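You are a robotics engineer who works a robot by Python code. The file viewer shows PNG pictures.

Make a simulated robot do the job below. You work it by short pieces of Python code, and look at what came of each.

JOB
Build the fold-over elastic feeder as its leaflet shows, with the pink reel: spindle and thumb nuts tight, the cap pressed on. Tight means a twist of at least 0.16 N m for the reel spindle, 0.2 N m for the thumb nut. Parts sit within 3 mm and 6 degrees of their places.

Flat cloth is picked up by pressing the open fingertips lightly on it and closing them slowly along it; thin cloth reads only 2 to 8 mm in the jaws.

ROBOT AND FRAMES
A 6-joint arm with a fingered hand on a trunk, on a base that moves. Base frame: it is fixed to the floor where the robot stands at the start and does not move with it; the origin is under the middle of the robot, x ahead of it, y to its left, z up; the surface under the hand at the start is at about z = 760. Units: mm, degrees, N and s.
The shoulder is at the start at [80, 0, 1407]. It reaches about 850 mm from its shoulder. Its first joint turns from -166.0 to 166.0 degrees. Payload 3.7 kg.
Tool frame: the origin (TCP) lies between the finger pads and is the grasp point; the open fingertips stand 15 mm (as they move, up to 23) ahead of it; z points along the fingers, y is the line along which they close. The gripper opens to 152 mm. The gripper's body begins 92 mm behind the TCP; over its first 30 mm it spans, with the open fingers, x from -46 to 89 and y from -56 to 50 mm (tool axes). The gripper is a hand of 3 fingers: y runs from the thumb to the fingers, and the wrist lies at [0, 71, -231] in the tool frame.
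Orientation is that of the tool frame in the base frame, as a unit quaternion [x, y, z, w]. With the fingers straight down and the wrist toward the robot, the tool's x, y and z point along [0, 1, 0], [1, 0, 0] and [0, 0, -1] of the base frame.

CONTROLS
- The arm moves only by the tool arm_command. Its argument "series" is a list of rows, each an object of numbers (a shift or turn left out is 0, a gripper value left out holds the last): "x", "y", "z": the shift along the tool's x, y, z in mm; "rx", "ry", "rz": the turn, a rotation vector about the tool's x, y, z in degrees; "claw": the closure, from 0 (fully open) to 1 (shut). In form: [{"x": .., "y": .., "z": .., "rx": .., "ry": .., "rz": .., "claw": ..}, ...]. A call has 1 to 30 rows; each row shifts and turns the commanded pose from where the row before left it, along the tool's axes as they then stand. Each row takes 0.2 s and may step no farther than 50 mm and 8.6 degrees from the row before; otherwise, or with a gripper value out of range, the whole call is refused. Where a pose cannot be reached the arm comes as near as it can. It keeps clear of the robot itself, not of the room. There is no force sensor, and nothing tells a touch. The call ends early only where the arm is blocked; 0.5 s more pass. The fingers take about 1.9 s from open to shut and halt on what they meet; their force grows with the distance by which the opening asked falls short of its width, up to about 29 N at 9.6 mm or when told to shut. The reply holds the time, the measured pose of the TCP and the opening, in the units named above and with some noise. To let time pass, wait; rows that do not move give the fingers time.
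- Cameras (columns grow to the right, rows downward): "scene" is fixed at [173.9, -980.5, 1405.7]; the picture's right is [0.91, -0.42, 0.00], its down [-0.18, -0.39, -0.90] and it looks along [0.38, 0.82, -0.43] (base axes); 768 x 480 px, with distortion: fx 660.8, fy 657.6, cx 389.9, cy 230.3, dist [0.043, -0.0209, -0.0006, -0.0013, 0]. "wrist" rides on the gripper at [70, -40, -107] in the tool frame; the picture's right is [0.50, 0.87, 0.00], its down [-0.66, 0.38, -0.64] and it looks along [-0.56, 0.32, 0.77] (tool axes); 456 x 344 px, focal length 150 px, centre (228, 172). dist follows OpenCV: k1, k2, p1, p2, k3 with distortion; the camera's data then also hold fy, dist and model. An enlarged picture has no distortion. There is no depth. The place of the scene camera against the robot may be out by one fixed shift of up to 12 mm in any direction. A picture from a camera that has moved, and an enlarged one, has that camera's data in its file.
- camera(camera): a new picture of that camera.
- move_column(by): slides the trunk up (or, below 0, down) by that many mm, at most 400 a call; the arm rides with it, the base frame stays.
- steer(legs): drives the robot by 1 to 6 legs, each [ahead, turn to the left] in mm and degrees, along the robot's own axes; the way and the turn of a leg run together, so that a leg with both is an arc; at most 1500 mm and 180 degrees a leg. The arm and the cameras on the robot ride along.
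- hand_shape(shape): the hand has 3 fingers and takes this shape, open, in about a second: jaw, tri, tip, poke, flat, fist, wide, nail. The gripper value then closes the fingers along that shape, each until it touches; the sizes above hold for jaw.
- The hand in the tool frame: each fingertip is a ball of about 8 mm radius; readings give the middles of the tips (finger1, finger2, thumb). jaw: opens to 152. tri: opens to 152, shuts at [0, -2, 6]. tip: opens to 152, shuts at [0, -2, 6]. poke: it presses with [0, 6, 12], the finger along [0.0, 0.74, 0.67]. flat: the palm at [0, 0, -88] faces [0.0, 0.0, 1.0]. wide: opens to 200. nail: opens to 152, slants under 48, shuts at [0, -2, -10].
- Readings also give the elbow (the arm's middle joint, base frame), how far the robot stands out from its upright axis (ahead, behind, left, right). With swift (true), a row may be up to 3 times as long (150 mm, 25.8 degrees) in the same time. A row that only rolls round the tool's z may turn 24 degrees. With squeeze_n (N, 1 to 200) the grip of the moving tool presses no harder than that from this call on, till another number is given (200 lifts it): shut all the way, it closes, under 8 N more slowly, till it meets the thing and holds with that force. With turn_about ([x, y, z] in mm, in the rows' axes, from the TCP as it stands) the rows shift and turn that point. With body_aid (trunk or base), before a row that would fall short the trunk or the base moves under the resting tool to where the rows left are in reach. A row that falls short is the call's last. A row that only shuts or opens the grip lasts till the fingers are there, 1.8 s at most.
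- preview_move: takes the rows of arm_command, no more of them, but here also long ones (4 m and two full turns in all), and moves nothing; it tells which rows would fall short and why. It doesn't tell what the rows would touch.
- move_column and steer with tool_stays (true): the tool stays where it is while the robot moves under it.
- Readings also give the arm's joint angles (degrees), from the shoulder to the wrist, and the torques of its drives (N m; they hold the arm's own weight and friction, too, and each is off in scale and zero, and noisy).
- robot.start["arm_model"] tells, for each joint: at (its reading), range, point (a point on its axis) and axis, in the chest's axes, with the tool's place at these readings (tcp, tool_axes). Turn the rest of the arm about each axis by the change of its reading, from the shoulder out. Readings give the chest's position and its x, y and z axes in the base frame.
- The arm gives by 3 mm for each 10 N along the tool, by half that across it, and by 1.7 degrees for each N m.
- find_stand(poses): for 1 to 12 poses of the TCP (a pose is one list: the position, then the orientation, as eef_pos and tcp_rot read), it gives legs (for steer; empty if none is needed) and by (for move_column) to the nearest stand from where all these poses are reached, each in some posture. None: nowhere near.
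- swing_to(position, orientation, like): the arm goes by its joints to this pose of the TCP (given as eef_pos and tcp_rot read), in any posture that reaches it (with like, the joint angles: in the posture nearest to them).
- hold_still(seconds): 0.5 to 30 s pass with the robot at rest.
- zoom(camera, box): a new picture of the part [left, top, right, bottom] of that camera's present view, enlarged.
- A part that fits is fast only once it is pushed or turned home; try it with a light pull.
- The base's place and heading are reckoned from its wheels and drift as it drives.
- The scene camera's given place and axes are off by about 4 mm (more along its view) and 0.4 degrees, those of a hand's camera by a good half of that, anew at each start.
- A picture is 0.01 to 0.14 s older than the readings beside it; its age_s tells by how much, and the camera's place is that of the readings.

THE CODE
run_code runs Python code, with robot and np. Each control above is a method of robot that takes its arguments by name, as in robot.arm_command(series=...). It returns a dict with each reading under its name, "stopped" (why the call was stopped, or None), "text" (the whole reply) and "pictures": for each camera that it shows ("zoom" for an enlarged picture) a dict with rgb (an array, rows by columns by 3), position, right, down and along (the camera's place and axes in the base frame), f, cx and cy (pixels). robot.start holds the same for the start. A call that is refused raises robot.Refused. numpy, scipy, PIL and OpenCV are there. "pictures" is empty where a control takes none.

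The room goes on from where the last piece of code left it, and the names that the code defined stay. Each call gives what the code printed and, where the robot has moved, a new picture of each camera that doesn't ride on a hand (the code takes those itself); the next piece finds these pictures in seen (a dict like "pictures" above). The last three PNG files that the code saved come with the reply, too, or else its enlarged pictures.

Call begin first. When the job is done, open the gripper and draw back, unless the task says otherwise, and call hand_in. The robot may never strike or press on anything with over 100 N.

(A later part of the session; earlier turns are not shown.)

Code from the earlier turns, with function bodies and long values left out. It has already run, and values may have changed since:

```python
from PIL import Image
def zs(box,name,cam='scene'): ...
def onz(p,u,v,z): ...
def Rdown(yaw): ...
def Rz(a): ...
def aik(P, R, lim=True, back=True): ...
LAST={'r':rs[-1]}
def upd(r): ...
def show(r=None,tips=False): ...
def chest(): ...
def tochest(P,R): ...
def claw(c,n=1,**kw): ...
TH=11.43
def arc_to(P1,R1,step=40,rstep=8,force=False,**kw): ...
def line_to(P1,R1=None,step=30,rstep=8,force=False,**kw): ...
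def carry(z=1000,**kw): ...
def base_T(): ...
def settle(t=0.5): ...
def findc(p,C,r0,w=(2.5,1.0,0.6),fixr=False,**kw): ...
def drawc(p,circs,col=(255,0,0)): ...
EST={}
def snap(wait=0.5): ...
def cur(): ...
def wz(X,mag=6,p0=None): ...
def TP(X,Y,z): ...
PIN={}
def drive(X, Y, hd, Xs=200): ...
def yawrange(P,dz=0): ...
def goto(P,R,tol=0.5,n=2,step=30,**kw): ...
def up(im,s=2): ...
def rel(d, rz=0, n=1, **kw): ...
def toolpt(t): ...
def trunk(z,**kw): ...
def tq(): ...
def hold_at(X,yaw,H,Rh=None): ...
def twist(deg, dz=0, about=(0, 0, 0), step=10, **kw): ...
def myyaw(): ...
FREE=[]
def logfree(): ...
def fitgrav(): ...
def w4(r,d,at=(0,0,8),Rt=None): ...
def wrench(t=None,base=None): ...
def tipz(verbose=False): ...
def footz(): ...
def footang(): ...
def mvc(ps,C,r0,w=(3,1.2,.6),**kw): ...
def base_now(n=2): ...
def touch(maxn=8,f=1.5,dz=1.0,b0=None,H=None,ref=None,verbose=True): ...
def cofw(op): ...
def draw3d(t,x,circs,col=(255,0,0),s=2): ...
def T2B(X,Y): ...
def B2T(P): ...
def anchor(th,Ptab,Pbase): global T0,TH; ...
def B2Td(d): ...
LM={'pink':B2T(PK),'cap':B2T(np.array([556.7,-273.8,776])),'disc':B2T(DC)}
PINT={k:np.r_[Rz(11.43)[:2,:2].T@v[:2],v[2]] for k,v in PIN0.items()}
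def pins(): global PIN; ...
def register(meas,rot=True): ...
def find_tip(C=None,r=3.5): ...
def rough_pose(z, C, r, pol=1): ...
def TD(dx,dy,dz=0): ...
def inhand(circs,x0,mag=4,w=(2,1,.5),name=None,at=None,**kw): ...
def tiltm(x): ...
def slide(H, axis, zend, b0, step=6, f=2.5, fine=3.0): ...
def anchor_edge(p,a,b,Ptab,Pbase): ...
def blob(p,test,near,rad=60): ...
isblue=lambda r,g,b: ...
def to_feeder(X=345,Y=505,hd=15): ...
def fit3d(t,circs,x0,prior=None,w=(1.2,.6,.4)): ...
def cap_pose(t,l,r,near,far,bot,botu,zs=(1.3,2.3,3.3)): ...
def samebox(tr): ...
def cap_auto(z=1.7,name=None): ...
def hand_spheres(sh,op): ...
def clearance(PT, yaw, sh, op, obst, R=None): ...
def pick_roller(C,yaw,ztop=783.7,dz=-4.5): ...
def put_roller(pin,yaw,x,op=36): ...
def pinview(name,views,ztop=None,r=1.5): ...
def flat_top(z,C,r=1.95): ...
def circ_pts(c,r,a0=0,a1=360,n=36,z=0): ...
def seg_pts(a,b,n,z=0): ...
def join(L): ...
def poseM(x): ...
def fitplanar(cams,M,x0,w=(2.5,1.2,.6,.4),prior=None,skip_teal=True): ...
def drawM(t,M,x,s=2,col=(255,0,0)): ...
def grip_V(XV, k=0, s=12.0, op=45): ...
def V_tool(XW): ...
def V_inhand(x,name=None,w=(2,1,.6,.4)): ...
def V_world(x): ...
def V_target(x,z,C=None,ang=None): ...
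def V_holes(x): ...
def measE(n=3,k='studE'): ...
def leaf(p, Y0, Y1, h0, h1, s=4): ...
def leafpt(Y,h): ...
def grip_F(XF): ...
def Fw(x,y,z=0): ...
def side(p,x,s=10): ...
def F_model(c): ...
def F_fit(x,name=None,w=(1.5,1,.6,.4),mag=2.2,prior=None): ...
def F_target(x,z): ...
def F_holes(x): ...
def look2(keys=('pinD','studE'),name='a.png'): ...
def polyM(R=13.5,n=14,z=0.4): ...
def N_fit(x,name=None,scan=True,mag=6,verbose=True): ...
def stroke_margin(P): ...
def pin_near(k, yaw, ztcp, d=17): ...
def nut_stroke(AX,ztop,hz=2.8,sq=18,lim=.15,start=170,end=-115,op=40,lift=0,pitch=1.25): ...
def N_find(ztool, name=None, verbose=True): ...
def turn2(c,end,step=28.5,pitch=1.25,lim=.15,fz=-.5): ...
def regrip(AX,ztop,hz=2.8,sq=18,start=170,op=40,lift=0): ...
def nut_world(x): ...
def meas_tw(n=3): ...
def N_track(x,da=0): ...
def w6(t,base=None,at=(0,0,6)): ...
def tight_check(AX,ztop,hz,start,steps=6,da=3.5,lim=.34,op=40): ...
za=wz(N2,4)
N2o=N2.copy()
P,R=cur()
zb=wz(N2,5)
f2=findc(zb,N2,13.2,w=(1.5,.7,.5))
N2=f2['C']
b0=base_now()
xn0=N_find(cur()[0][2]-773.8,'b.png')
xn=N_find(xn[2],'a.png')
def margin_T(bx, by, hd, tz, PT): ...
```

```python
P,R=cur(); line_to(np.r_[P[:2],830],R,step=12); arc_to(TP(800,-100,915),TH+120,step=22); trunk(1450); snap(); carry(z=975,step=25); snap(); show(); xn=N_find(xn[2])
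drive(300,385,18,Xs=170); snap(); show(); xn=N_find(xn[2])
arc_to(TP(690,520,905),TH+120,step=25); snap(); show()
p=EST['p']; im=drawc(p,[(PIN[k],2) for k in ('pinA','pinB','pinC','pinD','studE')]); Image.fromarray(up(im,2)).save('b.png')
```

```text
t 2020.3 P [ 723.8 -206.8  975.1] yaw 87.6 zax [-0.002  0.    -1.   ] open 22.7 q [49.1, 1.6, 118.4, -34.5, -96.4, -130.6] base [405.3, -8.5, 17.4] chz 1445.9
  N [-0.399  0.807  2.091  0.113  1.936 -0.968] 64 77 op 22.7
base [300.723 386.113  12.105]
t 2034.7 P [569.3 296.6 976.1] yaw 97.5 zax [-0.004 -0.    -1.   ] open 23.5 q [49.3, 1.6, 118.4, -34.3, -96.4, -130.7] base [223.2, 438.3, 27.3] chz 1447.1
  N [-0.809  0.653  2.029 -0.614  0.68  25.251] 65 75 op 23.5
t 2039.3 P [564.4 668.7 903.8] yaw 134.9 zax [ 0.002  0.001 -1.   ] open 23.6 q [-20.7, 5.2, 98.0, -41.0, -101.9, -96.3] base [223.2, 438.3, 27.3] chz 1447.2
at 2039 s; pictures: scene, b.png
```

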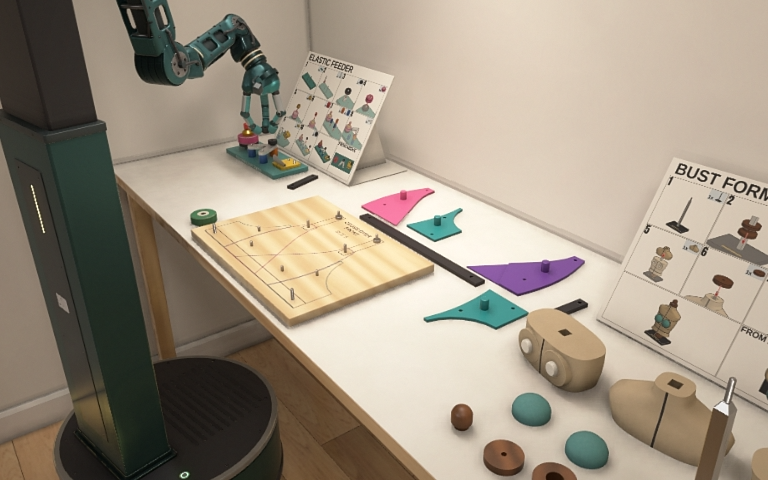

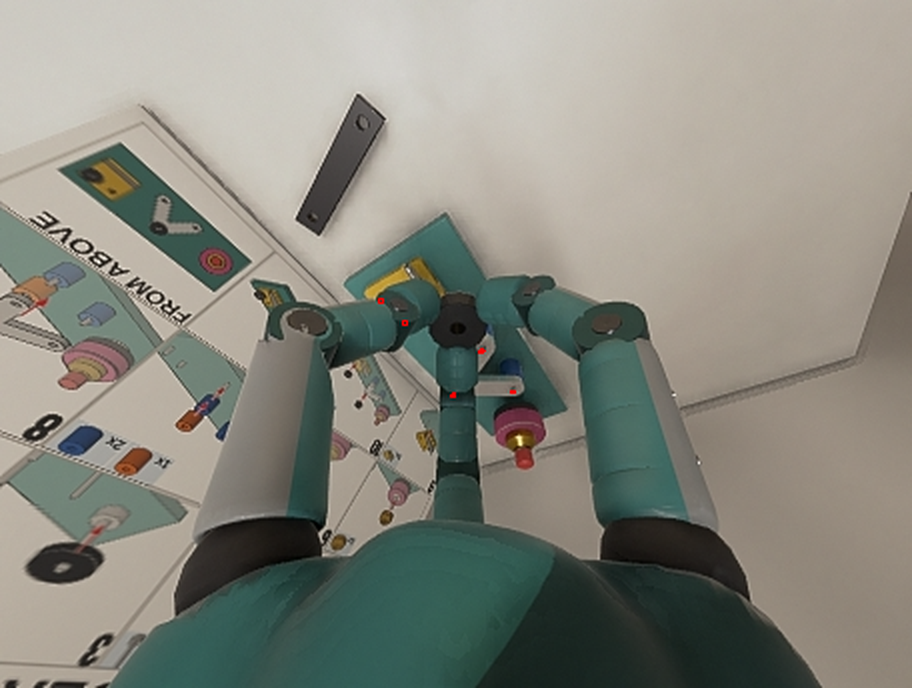

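```python
arc_to(TP(755,600,872),TH+130,step=20); snap(); show()
p=EST['p']; im=drawc(p,[(PIN[k],2) for k in ('pinA','pinB','pinC','pinD','studE')]); Image.fromarray(up(im,2)).save('b.png')
zE=wz((PIN['studE']+PIN['pinD'])/2,4); Image.fromarray(up(drawc(zE,[(PIN[k],2) for k in ('pinD','studE')]),2)).save('a.png')
```

```text
t 2041.5 P [605.7 764.5 873.3] yaw 145.0 zax [-0.004 -0.    -1.   ] open 23.6 q [-25.1, 20.9, 68.7, -39.9, -88.1, -91.9] base [223.2, 438.3, 27.3] chz 1447.2
at 2041 s; pictures: scene, b.png, a.png
```

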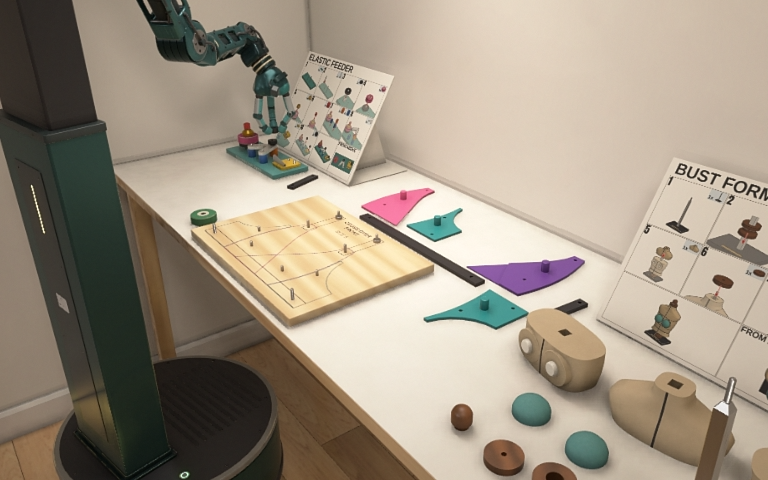

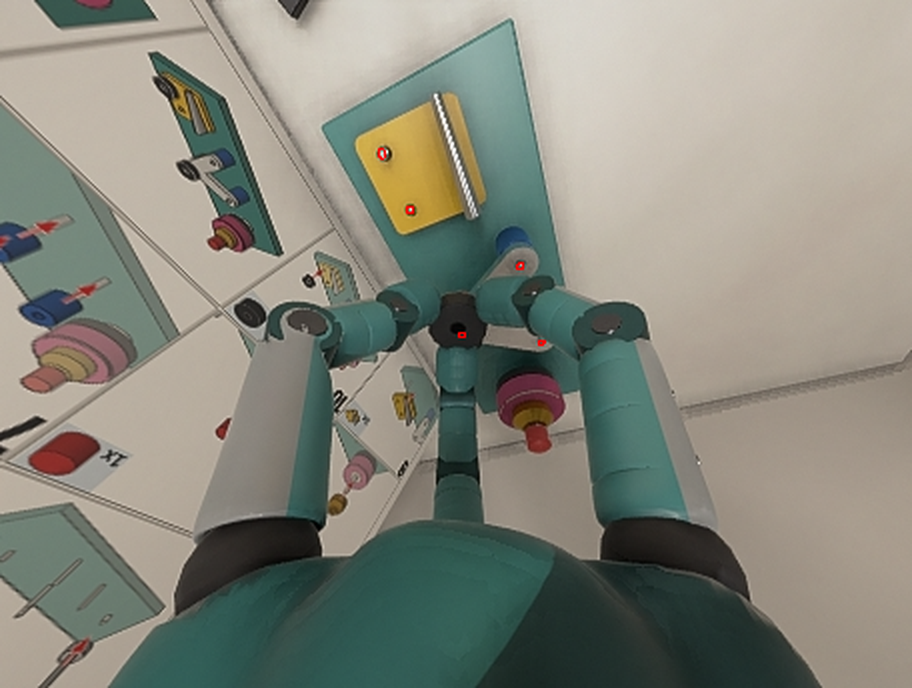

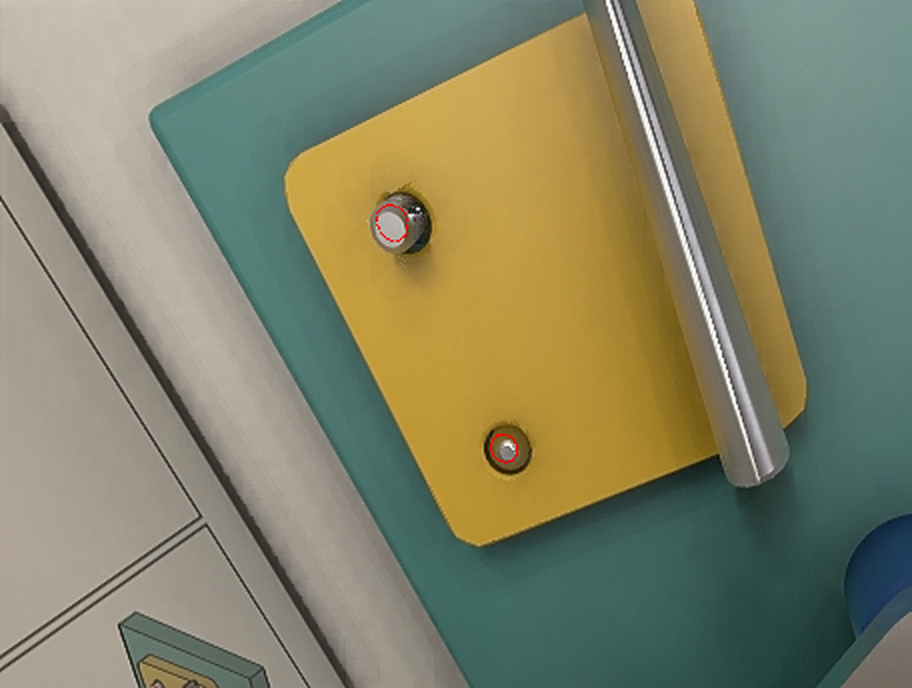

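```python
b=base_T(); h=np.radians(b[2])
for fw in (30,40,50): print(fw,[(tz,margin_T(b[0]+fw*np.cos(h),b[1]+fw*np.sin(h),b[2],tz,(772.3,534.6,802)),margin_T(b[0]+fw*np.cos(h),b[1]+fw*np.sin(h),b[2],tz,(772.3,534.6,816))) for tz in (1415,1425,1435)])
arc_to(TP(715,560,872),TH+130,step=20); upd(robot.steer(legs=[[38,0]])); snap(); print(base_T()); trunk(1428,tool_stays=True); snap()
arc_to(TP(770,575,845),TH+130,step=15); snap(); show()
zE=wz(PIN['studE'],6); Image.fromarray(up(drawc(zE,[(PIN[k],2) for k in ('pinD','studE')]),2)).save('a.png')
f=flat_top(zE,PIN['studE']); print(f and (f['C']-PIN['studE'],f['n'],f['r']))
```

```text
30 [(1415, (36, -111, 5, 136), None), (1425, (29, -106, 5, 135), (39, -112, 5, 137)), (1435, None, (32, -108, 5, 136))]
40 [(1415, (43, -114, 3, 136), None), (1425, (37, -110, 4, 135), None), (1435, (30, -105, 4, 134), (40, -111, 4, 135))]
50 [(1415, None, None), (1425, (43, -113, 2, 135), None), (1435, (38, -109, 2, 133), (45, -114, 2, 135))]
[336.427 395.482  11.805]
t 2048.0 P [625.5 742.9 845.1] yaw 145.3 zax [ 0.  0. -1.] open 23.6 q [-23.4, 13.7, 77.2, -40.0, -87.6, -94.1] base [255.2, 456.7, 27.0] chz 1430.3
(array([-0.319, -0.45 ,  0.   ]), np.int64(63), np.float64(1.9582279057172864))
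at 2048 s; pictures: scene, a.png
```

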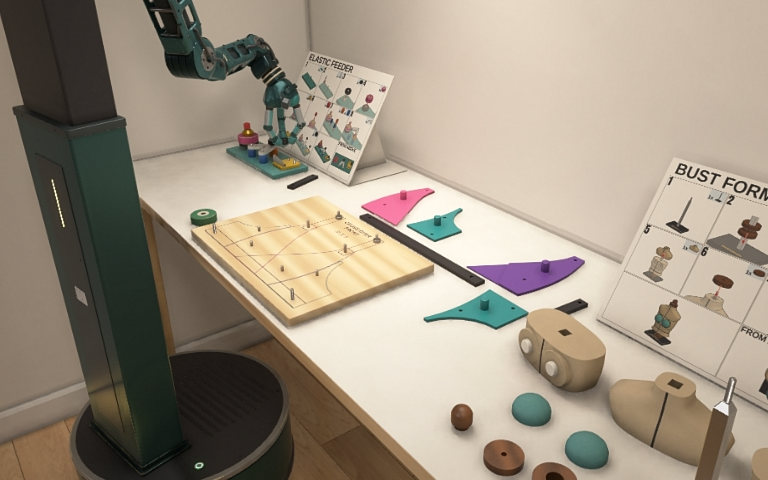

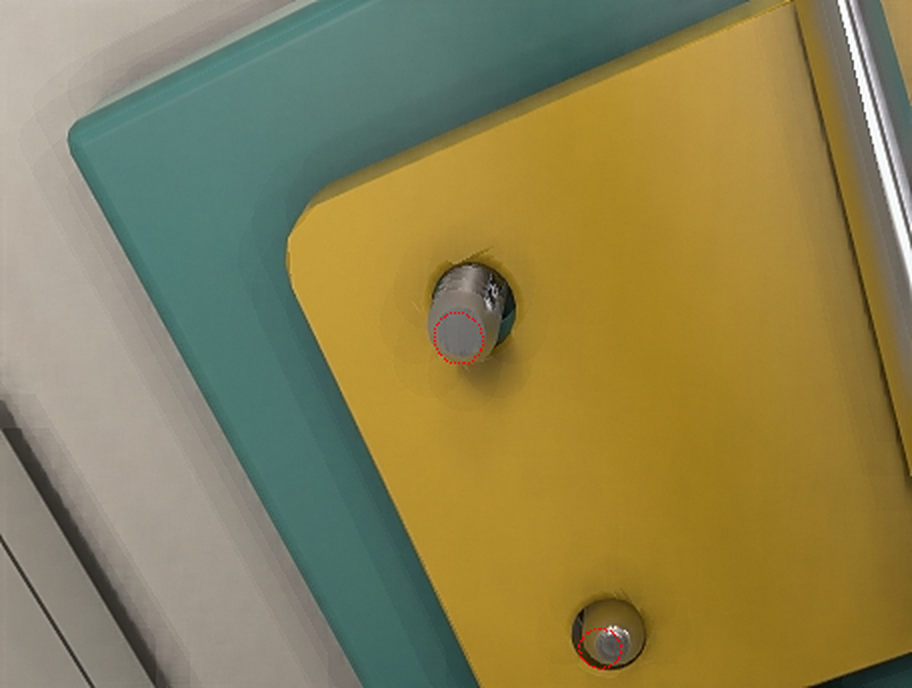

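```python
E_T=PINT['studE']; CO={'D':(PINT['pinD'][0],PINT['pinD'][1],1.8,787.6),'nutC':(768.1,646.6,13.6,822),'B':(719,613.2,11.5,812)}
cone=[]
for y in np.arange(-30,30.1,2):
    a=3+(y+30)/60*1.6; hh=10.5+(y+30)/60*11
    for t in np.radians(np.arange(-60,121,15)): cone.append([E_T[0]-36+a*np.cos(t),E_T[1]+16+y,783.3+hh/2+hh/2*np.sin(t)])
cone=np.array(cone)
def clr_E(z,yaw,op):
    S=hand_spheres('jaw',op); C=np.r_[E_T[:2],z]+Rdown(yaw).apply(S[:,:3]); d=(np.linalg.norm(C[:,None]-cone[None],axis=2)-S[:,3:4]).min()
    return (round(d,1),)+clearance(np.r_[E_T[:2],z],yaw,'jaw',op,CO)
for z,op in ((800,22),(800,25),(800,36),(812,36)):
    print(z,op,[(y,)+tuple(float(v) if not isinstance(v,str) else v for v in clr_E(z,y,op)) for y in range(60,181,10)])
```

```text
800 22 [(60, 11.1, 7.7, 'D'), (70, 7.8, 10.7, 'D'), (80, 5.2, 14.0, 'D'), (90, 3.3, 17.3, 'D'), (100, 2.1, 13.9, 'D'), (110, 1.6, 10.7, 'D'), (120, 1.7, 7.6, 'D'), (130, 2.5, 5.0, 'D'), (140, 3.7, 3.2, 'D'), (150, 5.6, 2.6, 'D'), (160, 8.0, 3.2, 'D'), (170, 10.9, 5.0, 'D'), (180, 11.1, 7.7, 'D')]
800 25 [(60, 10.4, 7.1, 'D'), (70, 7.0, 10.4, 'D'), (80, 4.2, 14.0, 'D'), (90, 2.2, 17.5, 'D'), (100, 1.0, 13.9, 'D'), (110, 0.4, 10.4, 'D'), (120, 0.6, 7.0, 'D'), (130, 1.3, 4.1, 'D'), (140, 2.6, 2.0, 'D'), (150, 4.6, 1.3, 'D'), (160, 7.0, 2.1, 'D'), (170, 10.2, 4.2, 'D'), (180, 10.4, 7.1, 'D')]
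800 36 [(60, 7.9, 5.9, 'D'), (70, 3.9, 10.3, 'D'), (80, 0.6, 14.7, 'D'), (90, -1.7, 18.9, 'D'), (100, -3.3, 14.6, 'D'), (110, -3.9, 10.2, 'D'), (120, -3.8, 5.9, 'D'), (130, -3.1, 1.8, 'D'), (140, -1.5, -1.4, 'D'), (150, 0.8, -2.6, 'D'), (160, 4.0, -1.4, 'D'), (170, 8.1, 1.8, 'D'), (180, 7.9, 5.9, 'D')]
812 36 [(60, 11.7, 13.4, 'D'), (70, 8.4, 16.5, 'D'), (80, 5.8, 20.0, 'D'), (90, 4.0, 23.6, 'D'), (100, 2.9, 20.0, 'D'), (110, 2.6, 16.5, 'D'), (120, 3.0, 13.4, 'D'), (130, 3.9, 10.8, 'D'), (140, 5.3, 9.3, 'D'), (150, 7.2, 8.8, 'D'), (160, 9.5, 9.3, 'D'), (170, 12.8, 10.9, 'D'), (180, 11.7, 13.4, 'D')]
at 2048 s; pictures: none, as the robot has not moved
```

```python
upd(robot.move_column(by=6.0,tool_stays=True)); snap(); print(LAST['r']['chest position'][2])
PE=PIN['studE']+[-.3,-.4,0]
arc_to(np.r_[PE[:2],830],TH+176,step=12); line_to(np.r_[PE[:2],817],TH+176,step=7); snap(); n0=len(FREE); logfree(); rec=[]
for i in range(9):
    twist(26.5,0,about=[0,0.4,10]); snap(); logfree(); rec.append(np.r_[myyaw(),wrench(),cur()[0]-PE])
print(np.array(rec))
def pin_near2(k,yaw,ztcp,d=15):
    a=np.radians(TH+yaw+120); P=np.r_[PIN[k][:2]-d*np.array([np.cos(a),np.sin(a)]),ztcp]
    print('   clr',clr_pt(P,yaw)); 
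    arc_to(P,TH+yaw,step=15); snap(); z=wz(PIN[k],6); f=flat_top(z,PIN[k]); print('  ',yaw,f and (f['C']-PIN[k],f['n'],round(f['r'],2)))
    return f
def clr_pt(P,yaw,op=24):
    PT=B2T(P); S=hand_spheres('jaw',op); C=PT+Rdown(yaw).apply(S[:,:3]); d=(np.linalg.norm(C[:,None]-cone[None],axis=2)-S[:,3:4]).min()
    return (round(d,1),)+clearance(PT,yaw,'jaw',op,CO)
for y in (-60,-20,20,60,100,140,176):
    a=np.radians(TH+y+120); print(y,clr_pt(np.r_[PIN['studE'][:2]-15*np.array([np.cos(a),np.sin(a)]),823],y))
```

```text
1433.8
[[149.316  -0.028  -0.034  -0.253   0.058   0.811   1.023  22.975]
 [123.163  -0.1    -0.14   -0.052   0.061   0.391   1.518  23.882]
 [ 96.527   0.021  -0.217  -0.473   0.089   0.347   0.846  23.689]
 [ 70.003  -0.079  -0.003   0.138   0.046  -0.982   0.368  23.083]
 [ 43.552  -0.005   0.11    0.367   0.062  -0.635  -0.118  23.371]
 [ 16.988  -0.198  -0.039  -0.341   0.069   0.058   0.657  23.036]
 [ -9.272  -0.024   0.125  -0.221   0.073  -0.606  -0.087  22.236]
 [-35.9    -0.078   0.136  -0.302   0.015  -1.109   0.688  22.894]
 [-62.596   0.051   0.038  -0.318   0.066  -0.578   1.201  22.447]]
-60 (np.float64(16.3), np.float64(32.6), 'D')
-20 (np.float64(18.7), np.float64(37.0), 'D')
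20 (np.float64(26.0), np.float64(28.3), 'D')
60 (np.float64(32.9), np.float64(22.3), 'D')
100 (np.float64(22.2), np.float64(23.3), 'D')
140 (np.float64(16.6), np.float64(19.9), 'D')
176 (np.float64(14.4), np.float64(22.6), 'D')
at 2069 s; pictures: scene
```

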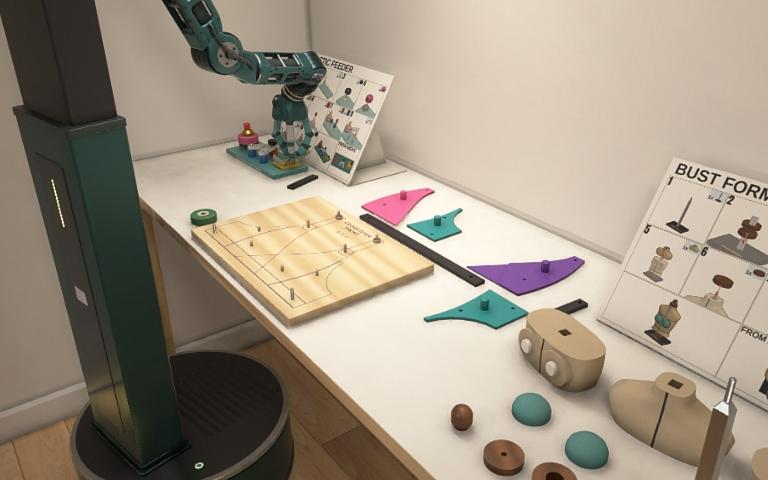

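```python
NEW=FREE[n0:]; OLD=FREE[:n0]; FREE[:]=OLD[::6]+NEW*5; fitgrav()
line_to(np.r_[PE[:2],820],None,step=6)
fs=[]
for y in (-60,70,130,176):
    if y==70:
        arc_to(np.r_[PE[:2],817],TH+y,step=10); snap(); logfree()
    fs.append(pin_near2('studE',y,820)); logfree()
AXE=np.mean([f['C'] for f in fs if f],0); print(AXE-PIN['studE'])
xn=N_find(xn[2],'a.png')
```

```text
grav res [0.08  0.221 0.054 0.012 0.015 0.025]
   clr (np.float64(14.1), np.float64(30.6), 'D')
   -60 (array([0.421, 0.636, 0.   ]), np.int64(72), np.float64(1.93))
   clr (np.float64(28.7), np.float64(19.0), 'D')
   70 (array([-0.167, -0.333,  0.   ]), np.int64(72), np.float64(1.93))
   clr (np.float64(15.3), np.float64(18.5), 'D')
   130 (array([-0.23 , -1.061,  0.   ]), np.int64(70), np.float64(1.92))
   clr (np.float64(12.6), np.float64(20.0), 'D')
   176 (array([ 1.121, -0.528,  0.   ]), np.int64(72), np.float64(1.93))
[ 0.286 -0.322  0.   ]
  N [-0.693  1.238  2.205  0.152  2.281 25.211] 67 72 op 22.9
at 2082 s; pictures: scene, a.png
```

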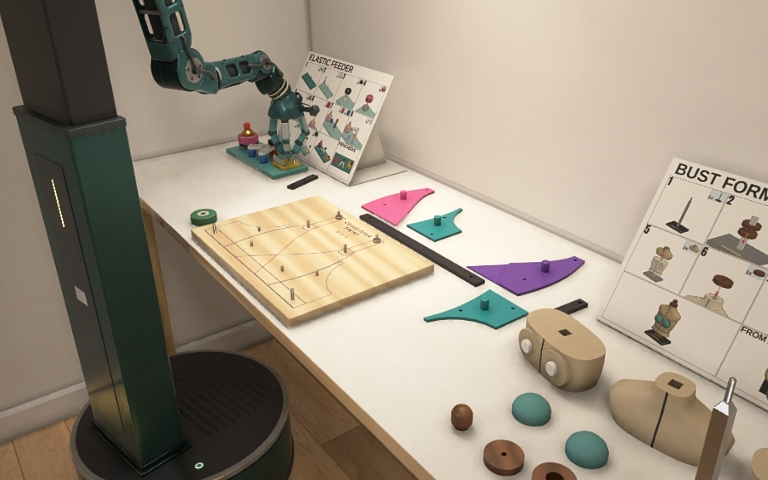

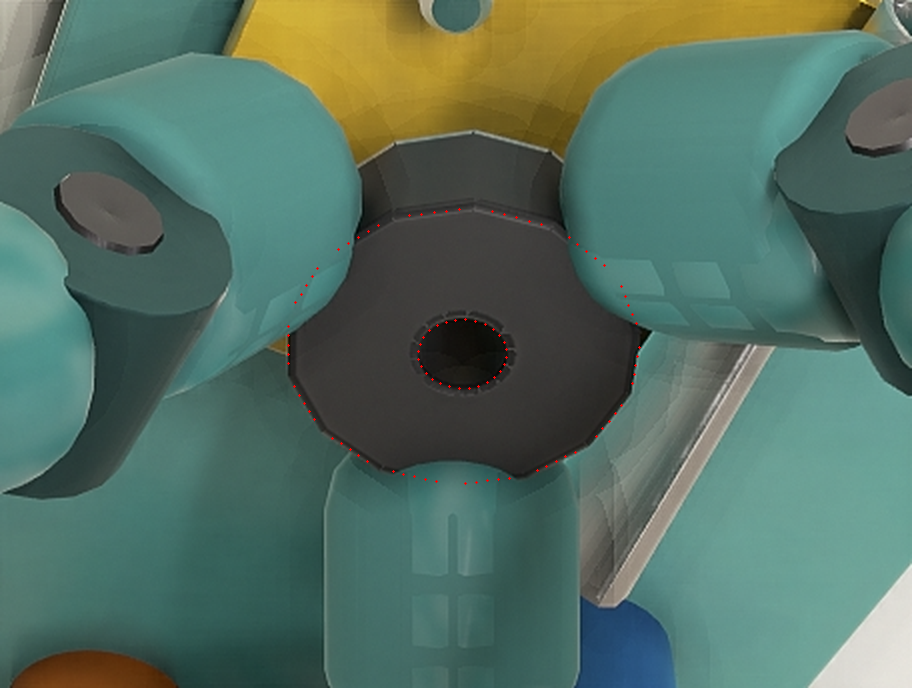

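```python
AXs=PIN['studE']+[.7,-.45,0]; HN=np.array([-0.55,1.0,16.2])
goto(*hold_at(AXs+[0,0,3],176,HN),step=6,n=3,tol=.45); b0=base_now(); print(wrench()); w=np.zeros(4)
for i in range(11):
    e=toolpt(HN)-AXs
    lat=-e[:2]*.5*(np.abs(e[:2])>.6) if e[2]>-.5 else -np.clip(w[:2]*.35,-.7,.7)*(np.abs(w[:2])>.8)
    rel([lat[0],lat[1],-1.0]); snap(); w=wrench(tq()-b0); print(toolpt(HN)-AXs,w)
    if w[2]<-1.5: break
xn=N_find(xn[2],'a.png')
```

```text
goto err [-0.589  0.352  0.057] 0.24 deg
[-0.072 -0.016 -0.147 -0.008]
[0.269 0.738 2.499] [ 0.099 -0.005 -0.101 -0.03 ]
[ 0.67  -0.086  1.514] [-0.067 -0.013  0.172  0.007]
[-0.142  0.485  0.047] [-0.16  -0.03   0.462  0.008]
[-0.011 -0.304 -0.569] [-0.07  -0.043  0.053 -0.008]
[-0.071  0.494 -1.82 ] [ 0.     0.018  0.216 -0.02 ]
[-0.798  0.26  -2.178] [-0.855 -0.524  0.141  0.004]
[-0.69   0.335 -3.149] [-0.285 -0.251 -0.187  0.004]
[ 0.309  0.442 -5.053] [ 0.234 -1.019  0.399  0.018]
[ 0.205  0.072 -5.428] [ 0.172 -0.443  0.347  0.028]
[-0.01   0.181 -6.529] [ 0.676 -0.673 -0.395 -0.011]
[ 0.076  0.199 -6.809] [-0.357 -0.323 -0.899  0.011]
  N [-0.705  1.553  2.036  1.122  1.413 -1.323] 67 76 op 23.4
at 2100 s; pictures: scene, a.png
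```

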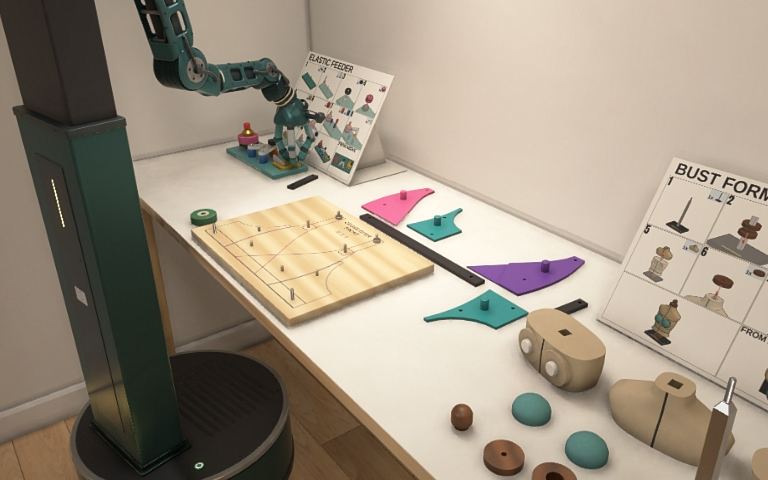

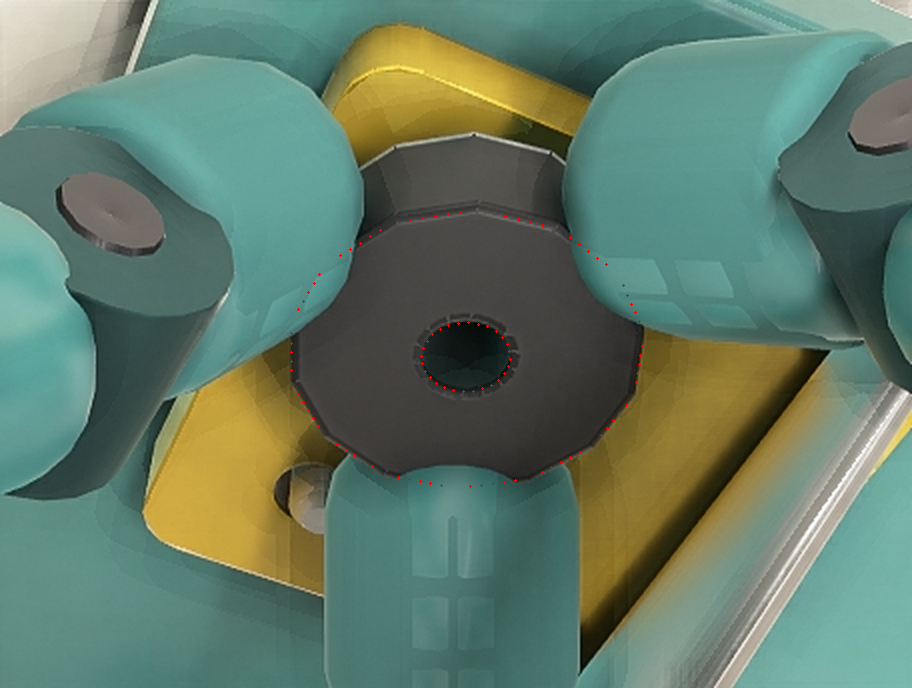

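```python
rel([0,0,-1.0]); snap(); print(toolpt(HN)-AXs,wrench())
t=turn2(np.array([-.6,1.2]),-60,step=24,lim=.16,fz=-1.5); xn=N_find(xn[2],'a.png'); print(toolpt(xn[:3])-np.r_[AXE[:2],0])
z0=cur()[0][2]; print(wrench())
for i in range(3):
    rel([0,0,1.0]); snap(); print(cur()[0][2]-z0,wrench())
rel([0,0,-2.6]); snap(); print(cur()[0][2]-z0,wrench())
```

```text
[-0.032  0.289 -7.118] [ 0.058  0.057 -3.697  0.025]
  yaw 152 z 803.4 op 24.1 [ 0.012  0.125 -3.625 -0.058]
  yaw 128 z 803.0 op 23.7 [-0.575 -1.084 -2.208  0.002]
  yaw 104 z 803.1 op 24.1 [-2.829 -1.09  -2.005  0.06 ]
  yaw 80 z 803.1 op 23.4 [-0.529  1.406 -3.012 -0.07 ]
  yaw 56 z 803.0 op 23.0 [ 0.936  1.849 -1.103 -0.029]
  yaw 32 z 802.9 op 23.0 [ 1.304  1.792 -2.039 -0.044]
  yaw 8 z 802.6 op 24.0 [ 1.402  0.567 -1.152 -0.051]
  yaw -16 z 802.8 op 23.7 [ 2.22  -1.028  0.09  -0.058]
  yaw -40 z 803.2 op 23.0 [ 2.293 -1.926 -0.228 -0.046]
  yaw -60 z 802.8 op 23.8 [ 2.219 -1.281  0.315 -0.041]
  N [ 0.334  1.682  1.637  0.23   1.217 16.615] 57 78 op 23.7
[ -0.083   0.724 800.978]
[ 0.875 -1.885 -1.859 -0.001]
0.253217356008804 [ 0.131 -0.703  0.906 -0.068]
0.1582831429500402 [-0.649 -2.134  2.378 -0.1  ]
0.7168175245795965 [-1.005 -2.42   3.618 -0.122]
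0.1329191499329454 [-0.503 -2.401  0.961 -0.103]
at 2128 s; pictures: scene, a.png
```

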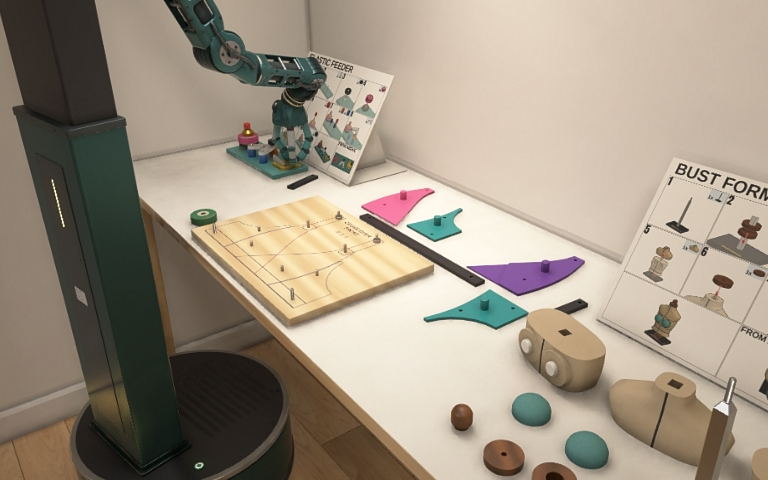

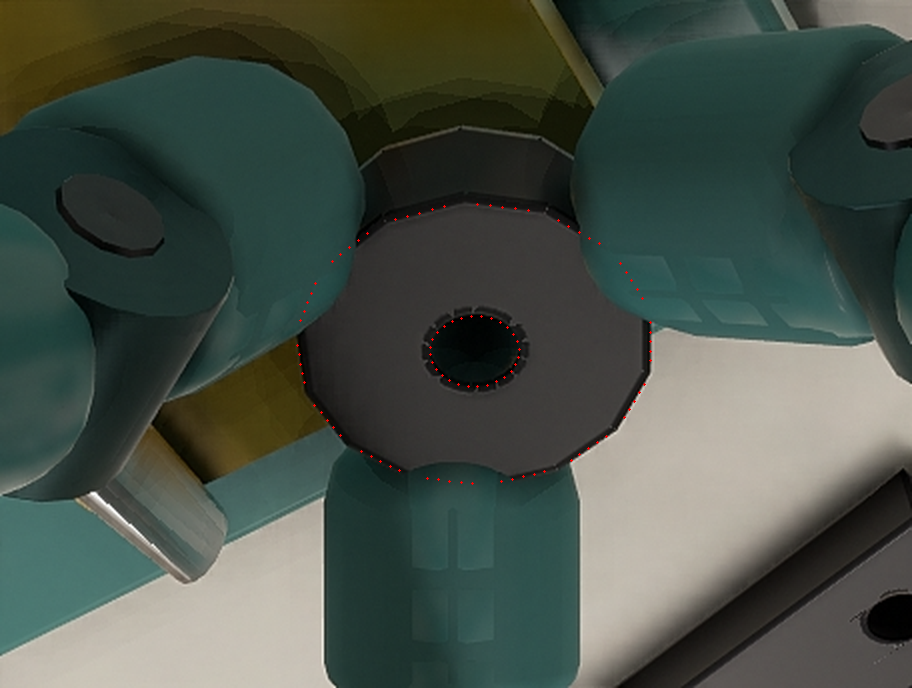

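```python
def regripE(ztop,hz=2.8,sq=18,start=176,op=35):
    claw(cofw(op),squeeze_n=200); snap()
    P,R=cur(); line_to(np.r_[AXE[:2],816],R,step=7); snap()
    while myyaw()<start-1 and myyaw()>-150:
        twist(-min(59,start-myyaw()),0,about=[0,.4,10]); snap(); logfree()
    goto(*hold_at(np.r_[AXs[:2],ztop],start,[-.3,.5,hz]),step=6,n=3,tol=.6)
    P,R=cur(); x=N_find(P[2]-ztop); print('  nut top',toolpt(x[:3])-np.r_[AXs[:2],0],'free',wrench())
    claw(1,squeeze_n=sq); snap(); x=N_find(x[2]); print('  grip',LAST['r']['opening'],wrench())
    return x
x=regripE(800.5); t=turn2(x,-60,step=24,lim=.18); x=N_find(x[2],'a.png'); print(toolpt(x[:3]))
if not t:
    x=regripE(799.7); t=turn2(x,-60,step=24,lim=.18); x=N_find(x[2],'a.png'); print(toolpt(x[:3]))
zs([275,148,305,173],'b.png')
```

```text
goto err [ 0.597 -0.104 -0.061] 0.19 deg
  N [-1.619  1.071  2.582  1.245  1.595 -3.363] 71 98 op 34.1
  nut top [ -0.226   1.074 800.657] free [ 0.019  0.07  -0.255  0.001]
  N [-1.619  1.359  1.72   1.257  1.327 -3.406] 68 81 op 20.8
  grip 20.8 [-1.341  0.038  0.59  -0.017]
  yaw 152 z 802.5 op 20.8 [-1.015 -1.962  1.372  0.106]
  yaw 128 z 802.3 op 20.7 [-0.107  0.225  1.702  0.013]
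  yaw 104 z 802.6 op 20.7 [-2.061  1.428 -0.003 -0.   ]
  yaw 80 z 802.1 op 20.3 [ 0.303  0.244 -0.295  0.004]
  yaw 56 z 802.7 op 20.3 [ 0.821  1.997  1.608 -0.041]
  yaw 32 z 802.0 op 20.2 [ 0.303  0.154  0.18  -0.007]
  yaw 8 z 801.8 op 20.1 [ 1.016  1.013 -2.365 -0.103]
  yaw -16 z 802.1 op 20.0 [2.643 0.819 0.918 0.022]
  yaw -40 z 801.8 op 20.3 [ 0.37   0.027  1.098 -0.001]
  yaw -60 z 801.5 op 20.8 [ 0.371 -0.026  1.065  0.008]
  N [-1.334  2.213  1.608 -0.003  2.264 26.078] 56 80 op 20.8
[638.433 705.828 799.849]
goto err [-0.353 -1.045 -1.122] 0.34 deg
  N [-1.958  0.803  1.392  1.3    1.408  5.13 ] 83 98 op 35.2
  nut top [ -0.96    0.53  799.983] free [ 0.093  0.045 -0.275 -0.011]
  N [-2.313  0.617  1.267  1.225  1.281  5.682] 72 83 op 20.8
  grip 20.8 [ 0.467  1.382  0.394 -0.032]
  yaw 152 z 801.5 op 21.0 [ 1.175  1.978  1.725 -0.091]
  yaw 128 z 800.8 op 20.7 [ 1.073  0.571  0.002 -0.047]
  yaw 104 z 801.7 op 20.9 [ 0.667 -0.677  1.758  0.025]
  yaw 80 z 801.5 op 20.6 [ 0.553 -0.035 -0.062 -0.048]
  yaw 56 z 801.1 op 20.8 [-0.027 -0.254 -0.058 -0.033]
  yaw 32 z 800.7 op 20.8 [ 0.178  0.387  0.229 -0.022]
  yaw 8 z 800.6 op 20.8 [-0.203 -0.034 -0.456 -0.109]
  yaw -16 z 800.5 op 21.5 [-0.498 -0.207  0.856 -0.042]
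  yaw -40 z 800.5 op 21.5 [-0.016  2.181  0.652  0.006]
  yaw -60 z 800.9 op 21.6 [ 1.395 -1.211  0.596 -0.003]
  N [-2.404  0.03   0.64   0.846  1.352  3.902] 63 81 op 21.6
[639.885 704.744 800.217]
at 2203 s; pictures: scene, a.png, b.png
```

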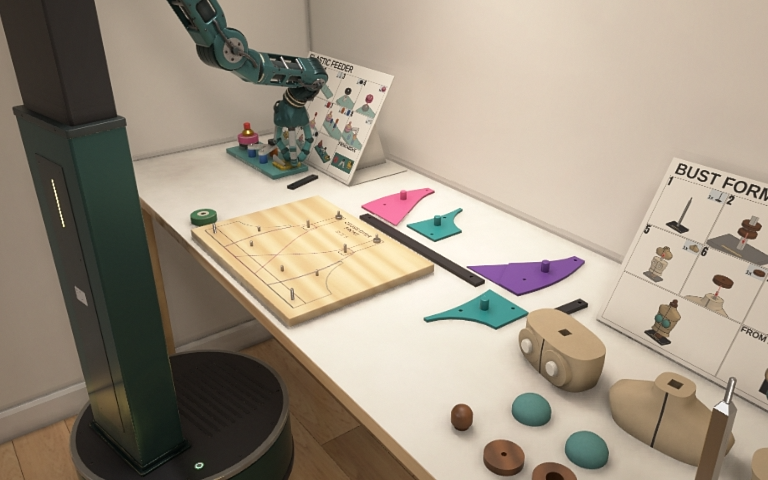

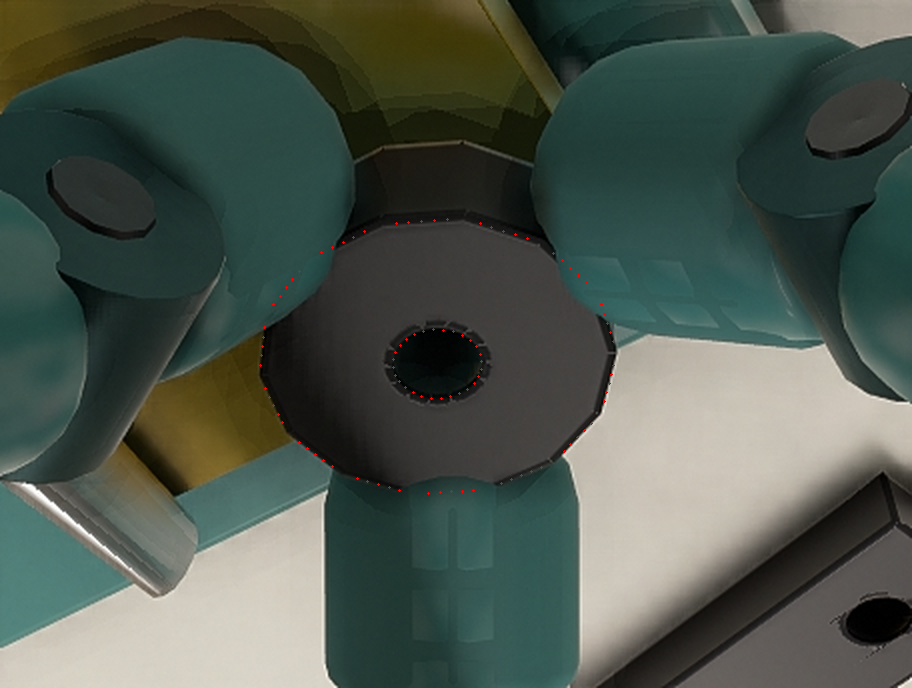

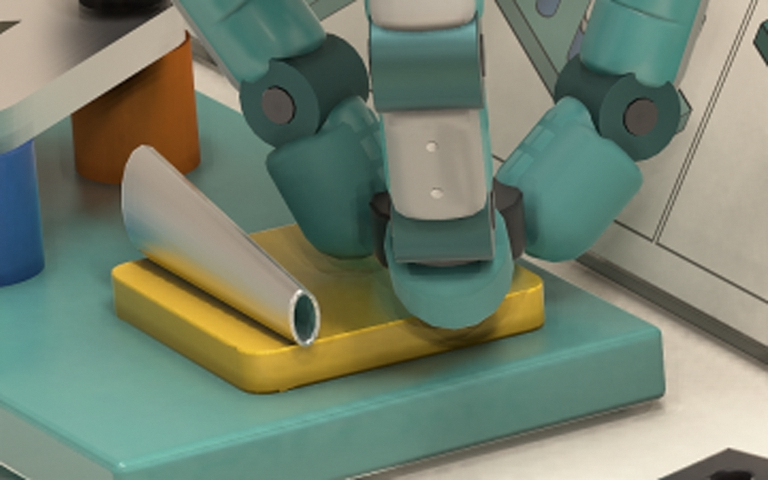

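```python
AXs=AXs+[-.6,.7,0]; AXE=AXs.copy()
x=regripE(799.0,hz=3.2); t=turn2(x,-60,step=24,lim=.18); x=N_find(x[2],'a.png'); print(toolpt(x[:3]))
if not t:
    x=regripE(798.2,hz=3.3,sq=200); t=turn2(x,-60,step=20,lim=.18); x=N_find(x[2],'a.png'); print(toolpt(x[:3]))
zs([275,148,305,173],'b.png')
```

```text
goto err [-0.278  0.111  0.195] 0.17 deg
  N [-0.377  0.436  2.204  1.286  1.558  9.346] 81 98 op 36.2
  nut top [ -0.231   0.204 800.192] free [ 0.136  0.022 -0.871 -0.02 ]
  N [-0.154  0.452  1.474  1.48   1.342 10.013] 70 80 op 23.6
  grip 23.6 [-0.026 -0.03   0.194 -0.032]
  yaw 152 z 801.9 op 23.6 [-0.164  0.219  2.201  0.019]
  yaw 128 z 801.6 op 22.8 [0.097 0.048 0.39  0.013]
  yaw 104 z 801.7 op 22.9 [-0.015  0.054  0.134  0.026]
  yaw 80 z 801.2 op 22.9 [ 0.     0.528 -0.742 -0.012]
  yaw 56 z 800.5 op 23.1 [-2.29   1.225 -0.508 -0.03 ]
  yaw 32 z 800.1 op 23.2 [ 1.003  2.021  0.564 -0.043]
  yaw 8 z 800.2 op 23.3 [0.318 0.045 0.606 0.026]
  yaw -16 z 800.4 op 23.6 [0.365 0.129 0.854 0.01 ]
  yaw -40 z 800.4 op 23.4 [ 0.332 -0.51   1.207  0.012]
  yaw -60 z 800.7 op 22.8 [ 0.345  0.045  0.533 -0.017]
  N [0.032 0.46  1.245 0.726 2.124 9.033] 60 80 op 22.8
[639.856 705.404 799.43 ]
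goto err [ 2.211 -0.033 -1.5  ] 0.25 deg
  N [-0.837  1.77   0.933  1.513  1.285 12.868] 78 98 op 35.9
  nut top [  0.859   0.245 799.07 ] free [-0.088 -0.007 -0.096 -0.039]
  N [-1.602  1.474  0.328  1.458  1.17  12.629] 71 80 op 23.0
  grip 23.0 [ 0.636  2.186  2.151 -0.067]
  yaw 156 z 799.9 op 23.0 [ 0.881  2.41   3.146 -0.122]
  yaw 136 z 799.3 op 23.1 [ 1.18   0.782  2.282 -0.092]
  yaw 116 z 799.3 op 22.6 [ 1.154  0.409  0.272 -0.036]
  yaw 96 z 799.3 op 23.1 [ 0.804  0.172 -1.335  0.003]
  yaw 76 z 798.8 op 23.2 [ 2.105 -0.695 -0.29  -0.067]
  yaw 56 z 799.3 op 23.3 [-0.129 -2.647 -0.65  -0.026]
  yaw 36 z 798.6 op 22.7 [-0.447 -1.984  0.437 -0.055]
  yaw 16 z 798.4 op 23.3 [ 0.483 -0.806 -1.772  0.047]
  yaw -4 z 798.4 op 23.4 [-0.552 -1.764 -0.784 -0.031]
  yaw -24 z 798.2 op 23.2 [-1.36  -0.    -0.409 -0.046]
  yaw -44 z 798.3 op 23.8 [-2.718  1.204  0.487 -0.078]
  yaw -60 z 798.5 op 23.6 [-0.667  2.066 -0.011 -0.023]
  N [-1.841  0.385  0.185  0.829  1.9    9.034] 59 72 op 23.6
[639.682 706.31  798.826]
at 2283 s; pictures: scene, a.png, b.png
```

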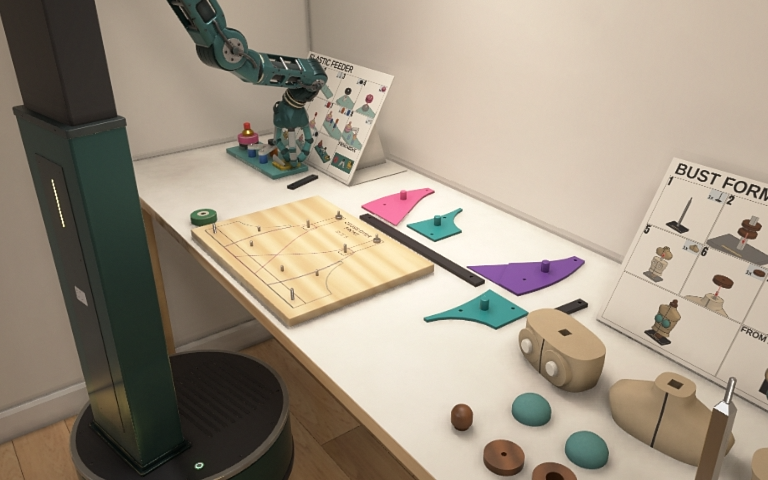

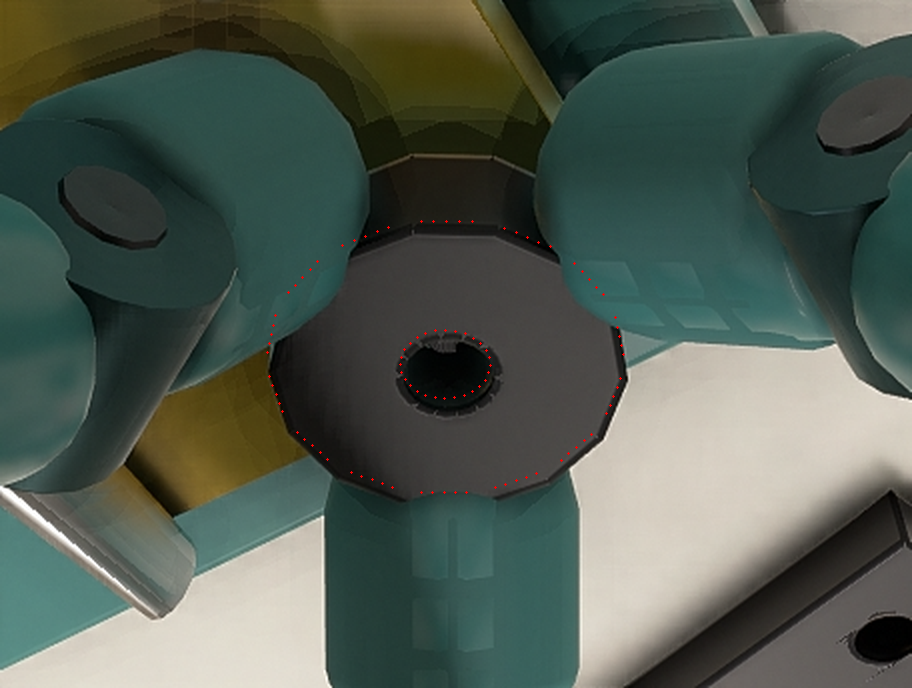

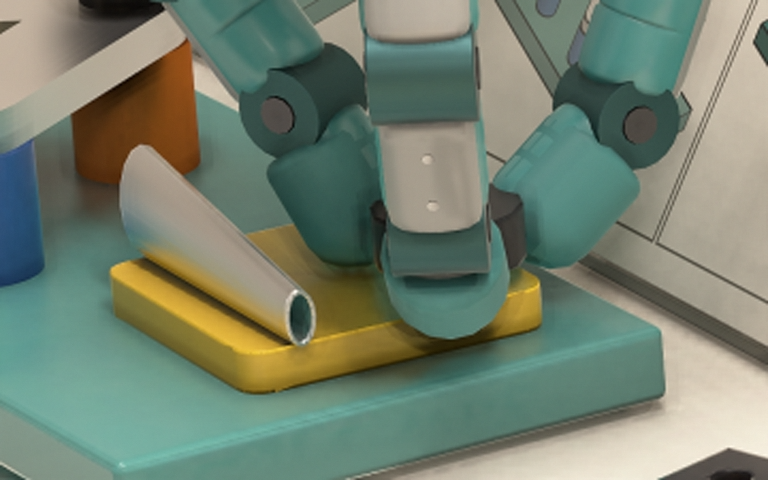

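```python
def goto2(P,R,n=7,tz=.45,txy=.8):
    line_to(P+[0,0,.5],R,step=6)
    for i in range(n):
        snap(); P0,R0=cur(); e=P0-P
        if abs(e[2])<tz and np.linalg.norm(e[:2])<txy: break
        rel(-e*.8*(np.abs(e)>.3))
    else: snap()
    print('goto2',i,cur()[0]-P)
def regripE(ztop,hz=2.8,sq=18,start=176,op=35):
    claw(cofw(op),squeeze_n=200); snap()
    P,R=cur(); line_to(np.r_[AXE[:2],816],R,step=7); snap()
    while myyaw()<start-1 and myyaw()>-150:
        twist(-min(59,start-myyaw()),0,about=[0,.4,10]); snap(); logfree()
    goto2(*hold_at(np.r_[AXs[:2],ztop],start,[-.3,.5,hz]))
    P,R=cur(); x=N_find(P[2]-ztop); print('  nut top',toolpt(x[:3])-np.r_[AXs[:2],0],'free',wrench())
    claw(1,squeeze_n=sq); snap(); x=N_find(x[2]); print('  grip',LAST['r']['opening'],wrench())
    return x
x=regripE(798.2,hz=3.2,sq=200); t=turn2(x,-60,step=20,lim=.18); x=N_find(x[2],'a.png'); print(toolpt(x[:3]))
zs([275,148,305,173],'b.png')
```

```text
goto2 3 [0.343 0.286 0.415]
  N [-1.258  0.77   3.851 -0.556  1.393 14.449] 74 98 op 34.8
  nut top [ -0.108   1.191 797.969] free [-0.231  0.055  0.105  0.029]
  N [-0.36   1.216  1.785  1.479  1.602 -9.685] 65 74 op 22.1
  grip 22.1 [-0.244  0.008  3.843 -0.024]
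  yaw 156 z 800.8 op 22.1 [-1.921 -0.445  3.928 -0.001]
  yaw 136 z 800.5 op 22.1 [-1.897  0.987  1.752 -0.048]
  yaw 116 z 799.6 op 22.6 [ 0.502  0.202 -0.308 -0.019]
  yaw 96 z 799.4 op 22.6 [-0.089  0.412 -0.123  0.005]
  yaw 76 z 799.3 op 22.1 [-0.067 -0.254 -0.391  0.018]
  yaw 56 z 800.7 op 22.2 [ 0.004 -2.118  2.043 -0.009]
  yaw 36 z 799.4 op 22.0 [-2.199  0.999 -0.593 -0.007]
  yaw 16 z 799.2 op 22.0 [ 0.662  0.013 -1.425 -0.033]
  yaw -4 z 800.4 op 22.1 [0.799 2.286 0.436 0.021]
  yaw -24 z 798.9 op 22.1 [ 0.397 -0.115 -1.113 -0.012]
  yaw -44 z 799.7 op 22.2 [-0.193 -0.248  1.171 -0.008]
  yaw -60 z 799.3 op 22.5 [-0.258 -0.142  0.779 -0.059]
  N [-0.603  0.846  1.457  0.189  1.766 -9.851] 55 76 op 22.5
[639.878 705.429 797.864]
at 2327 s; pictures: scene, a.png, b.png
```

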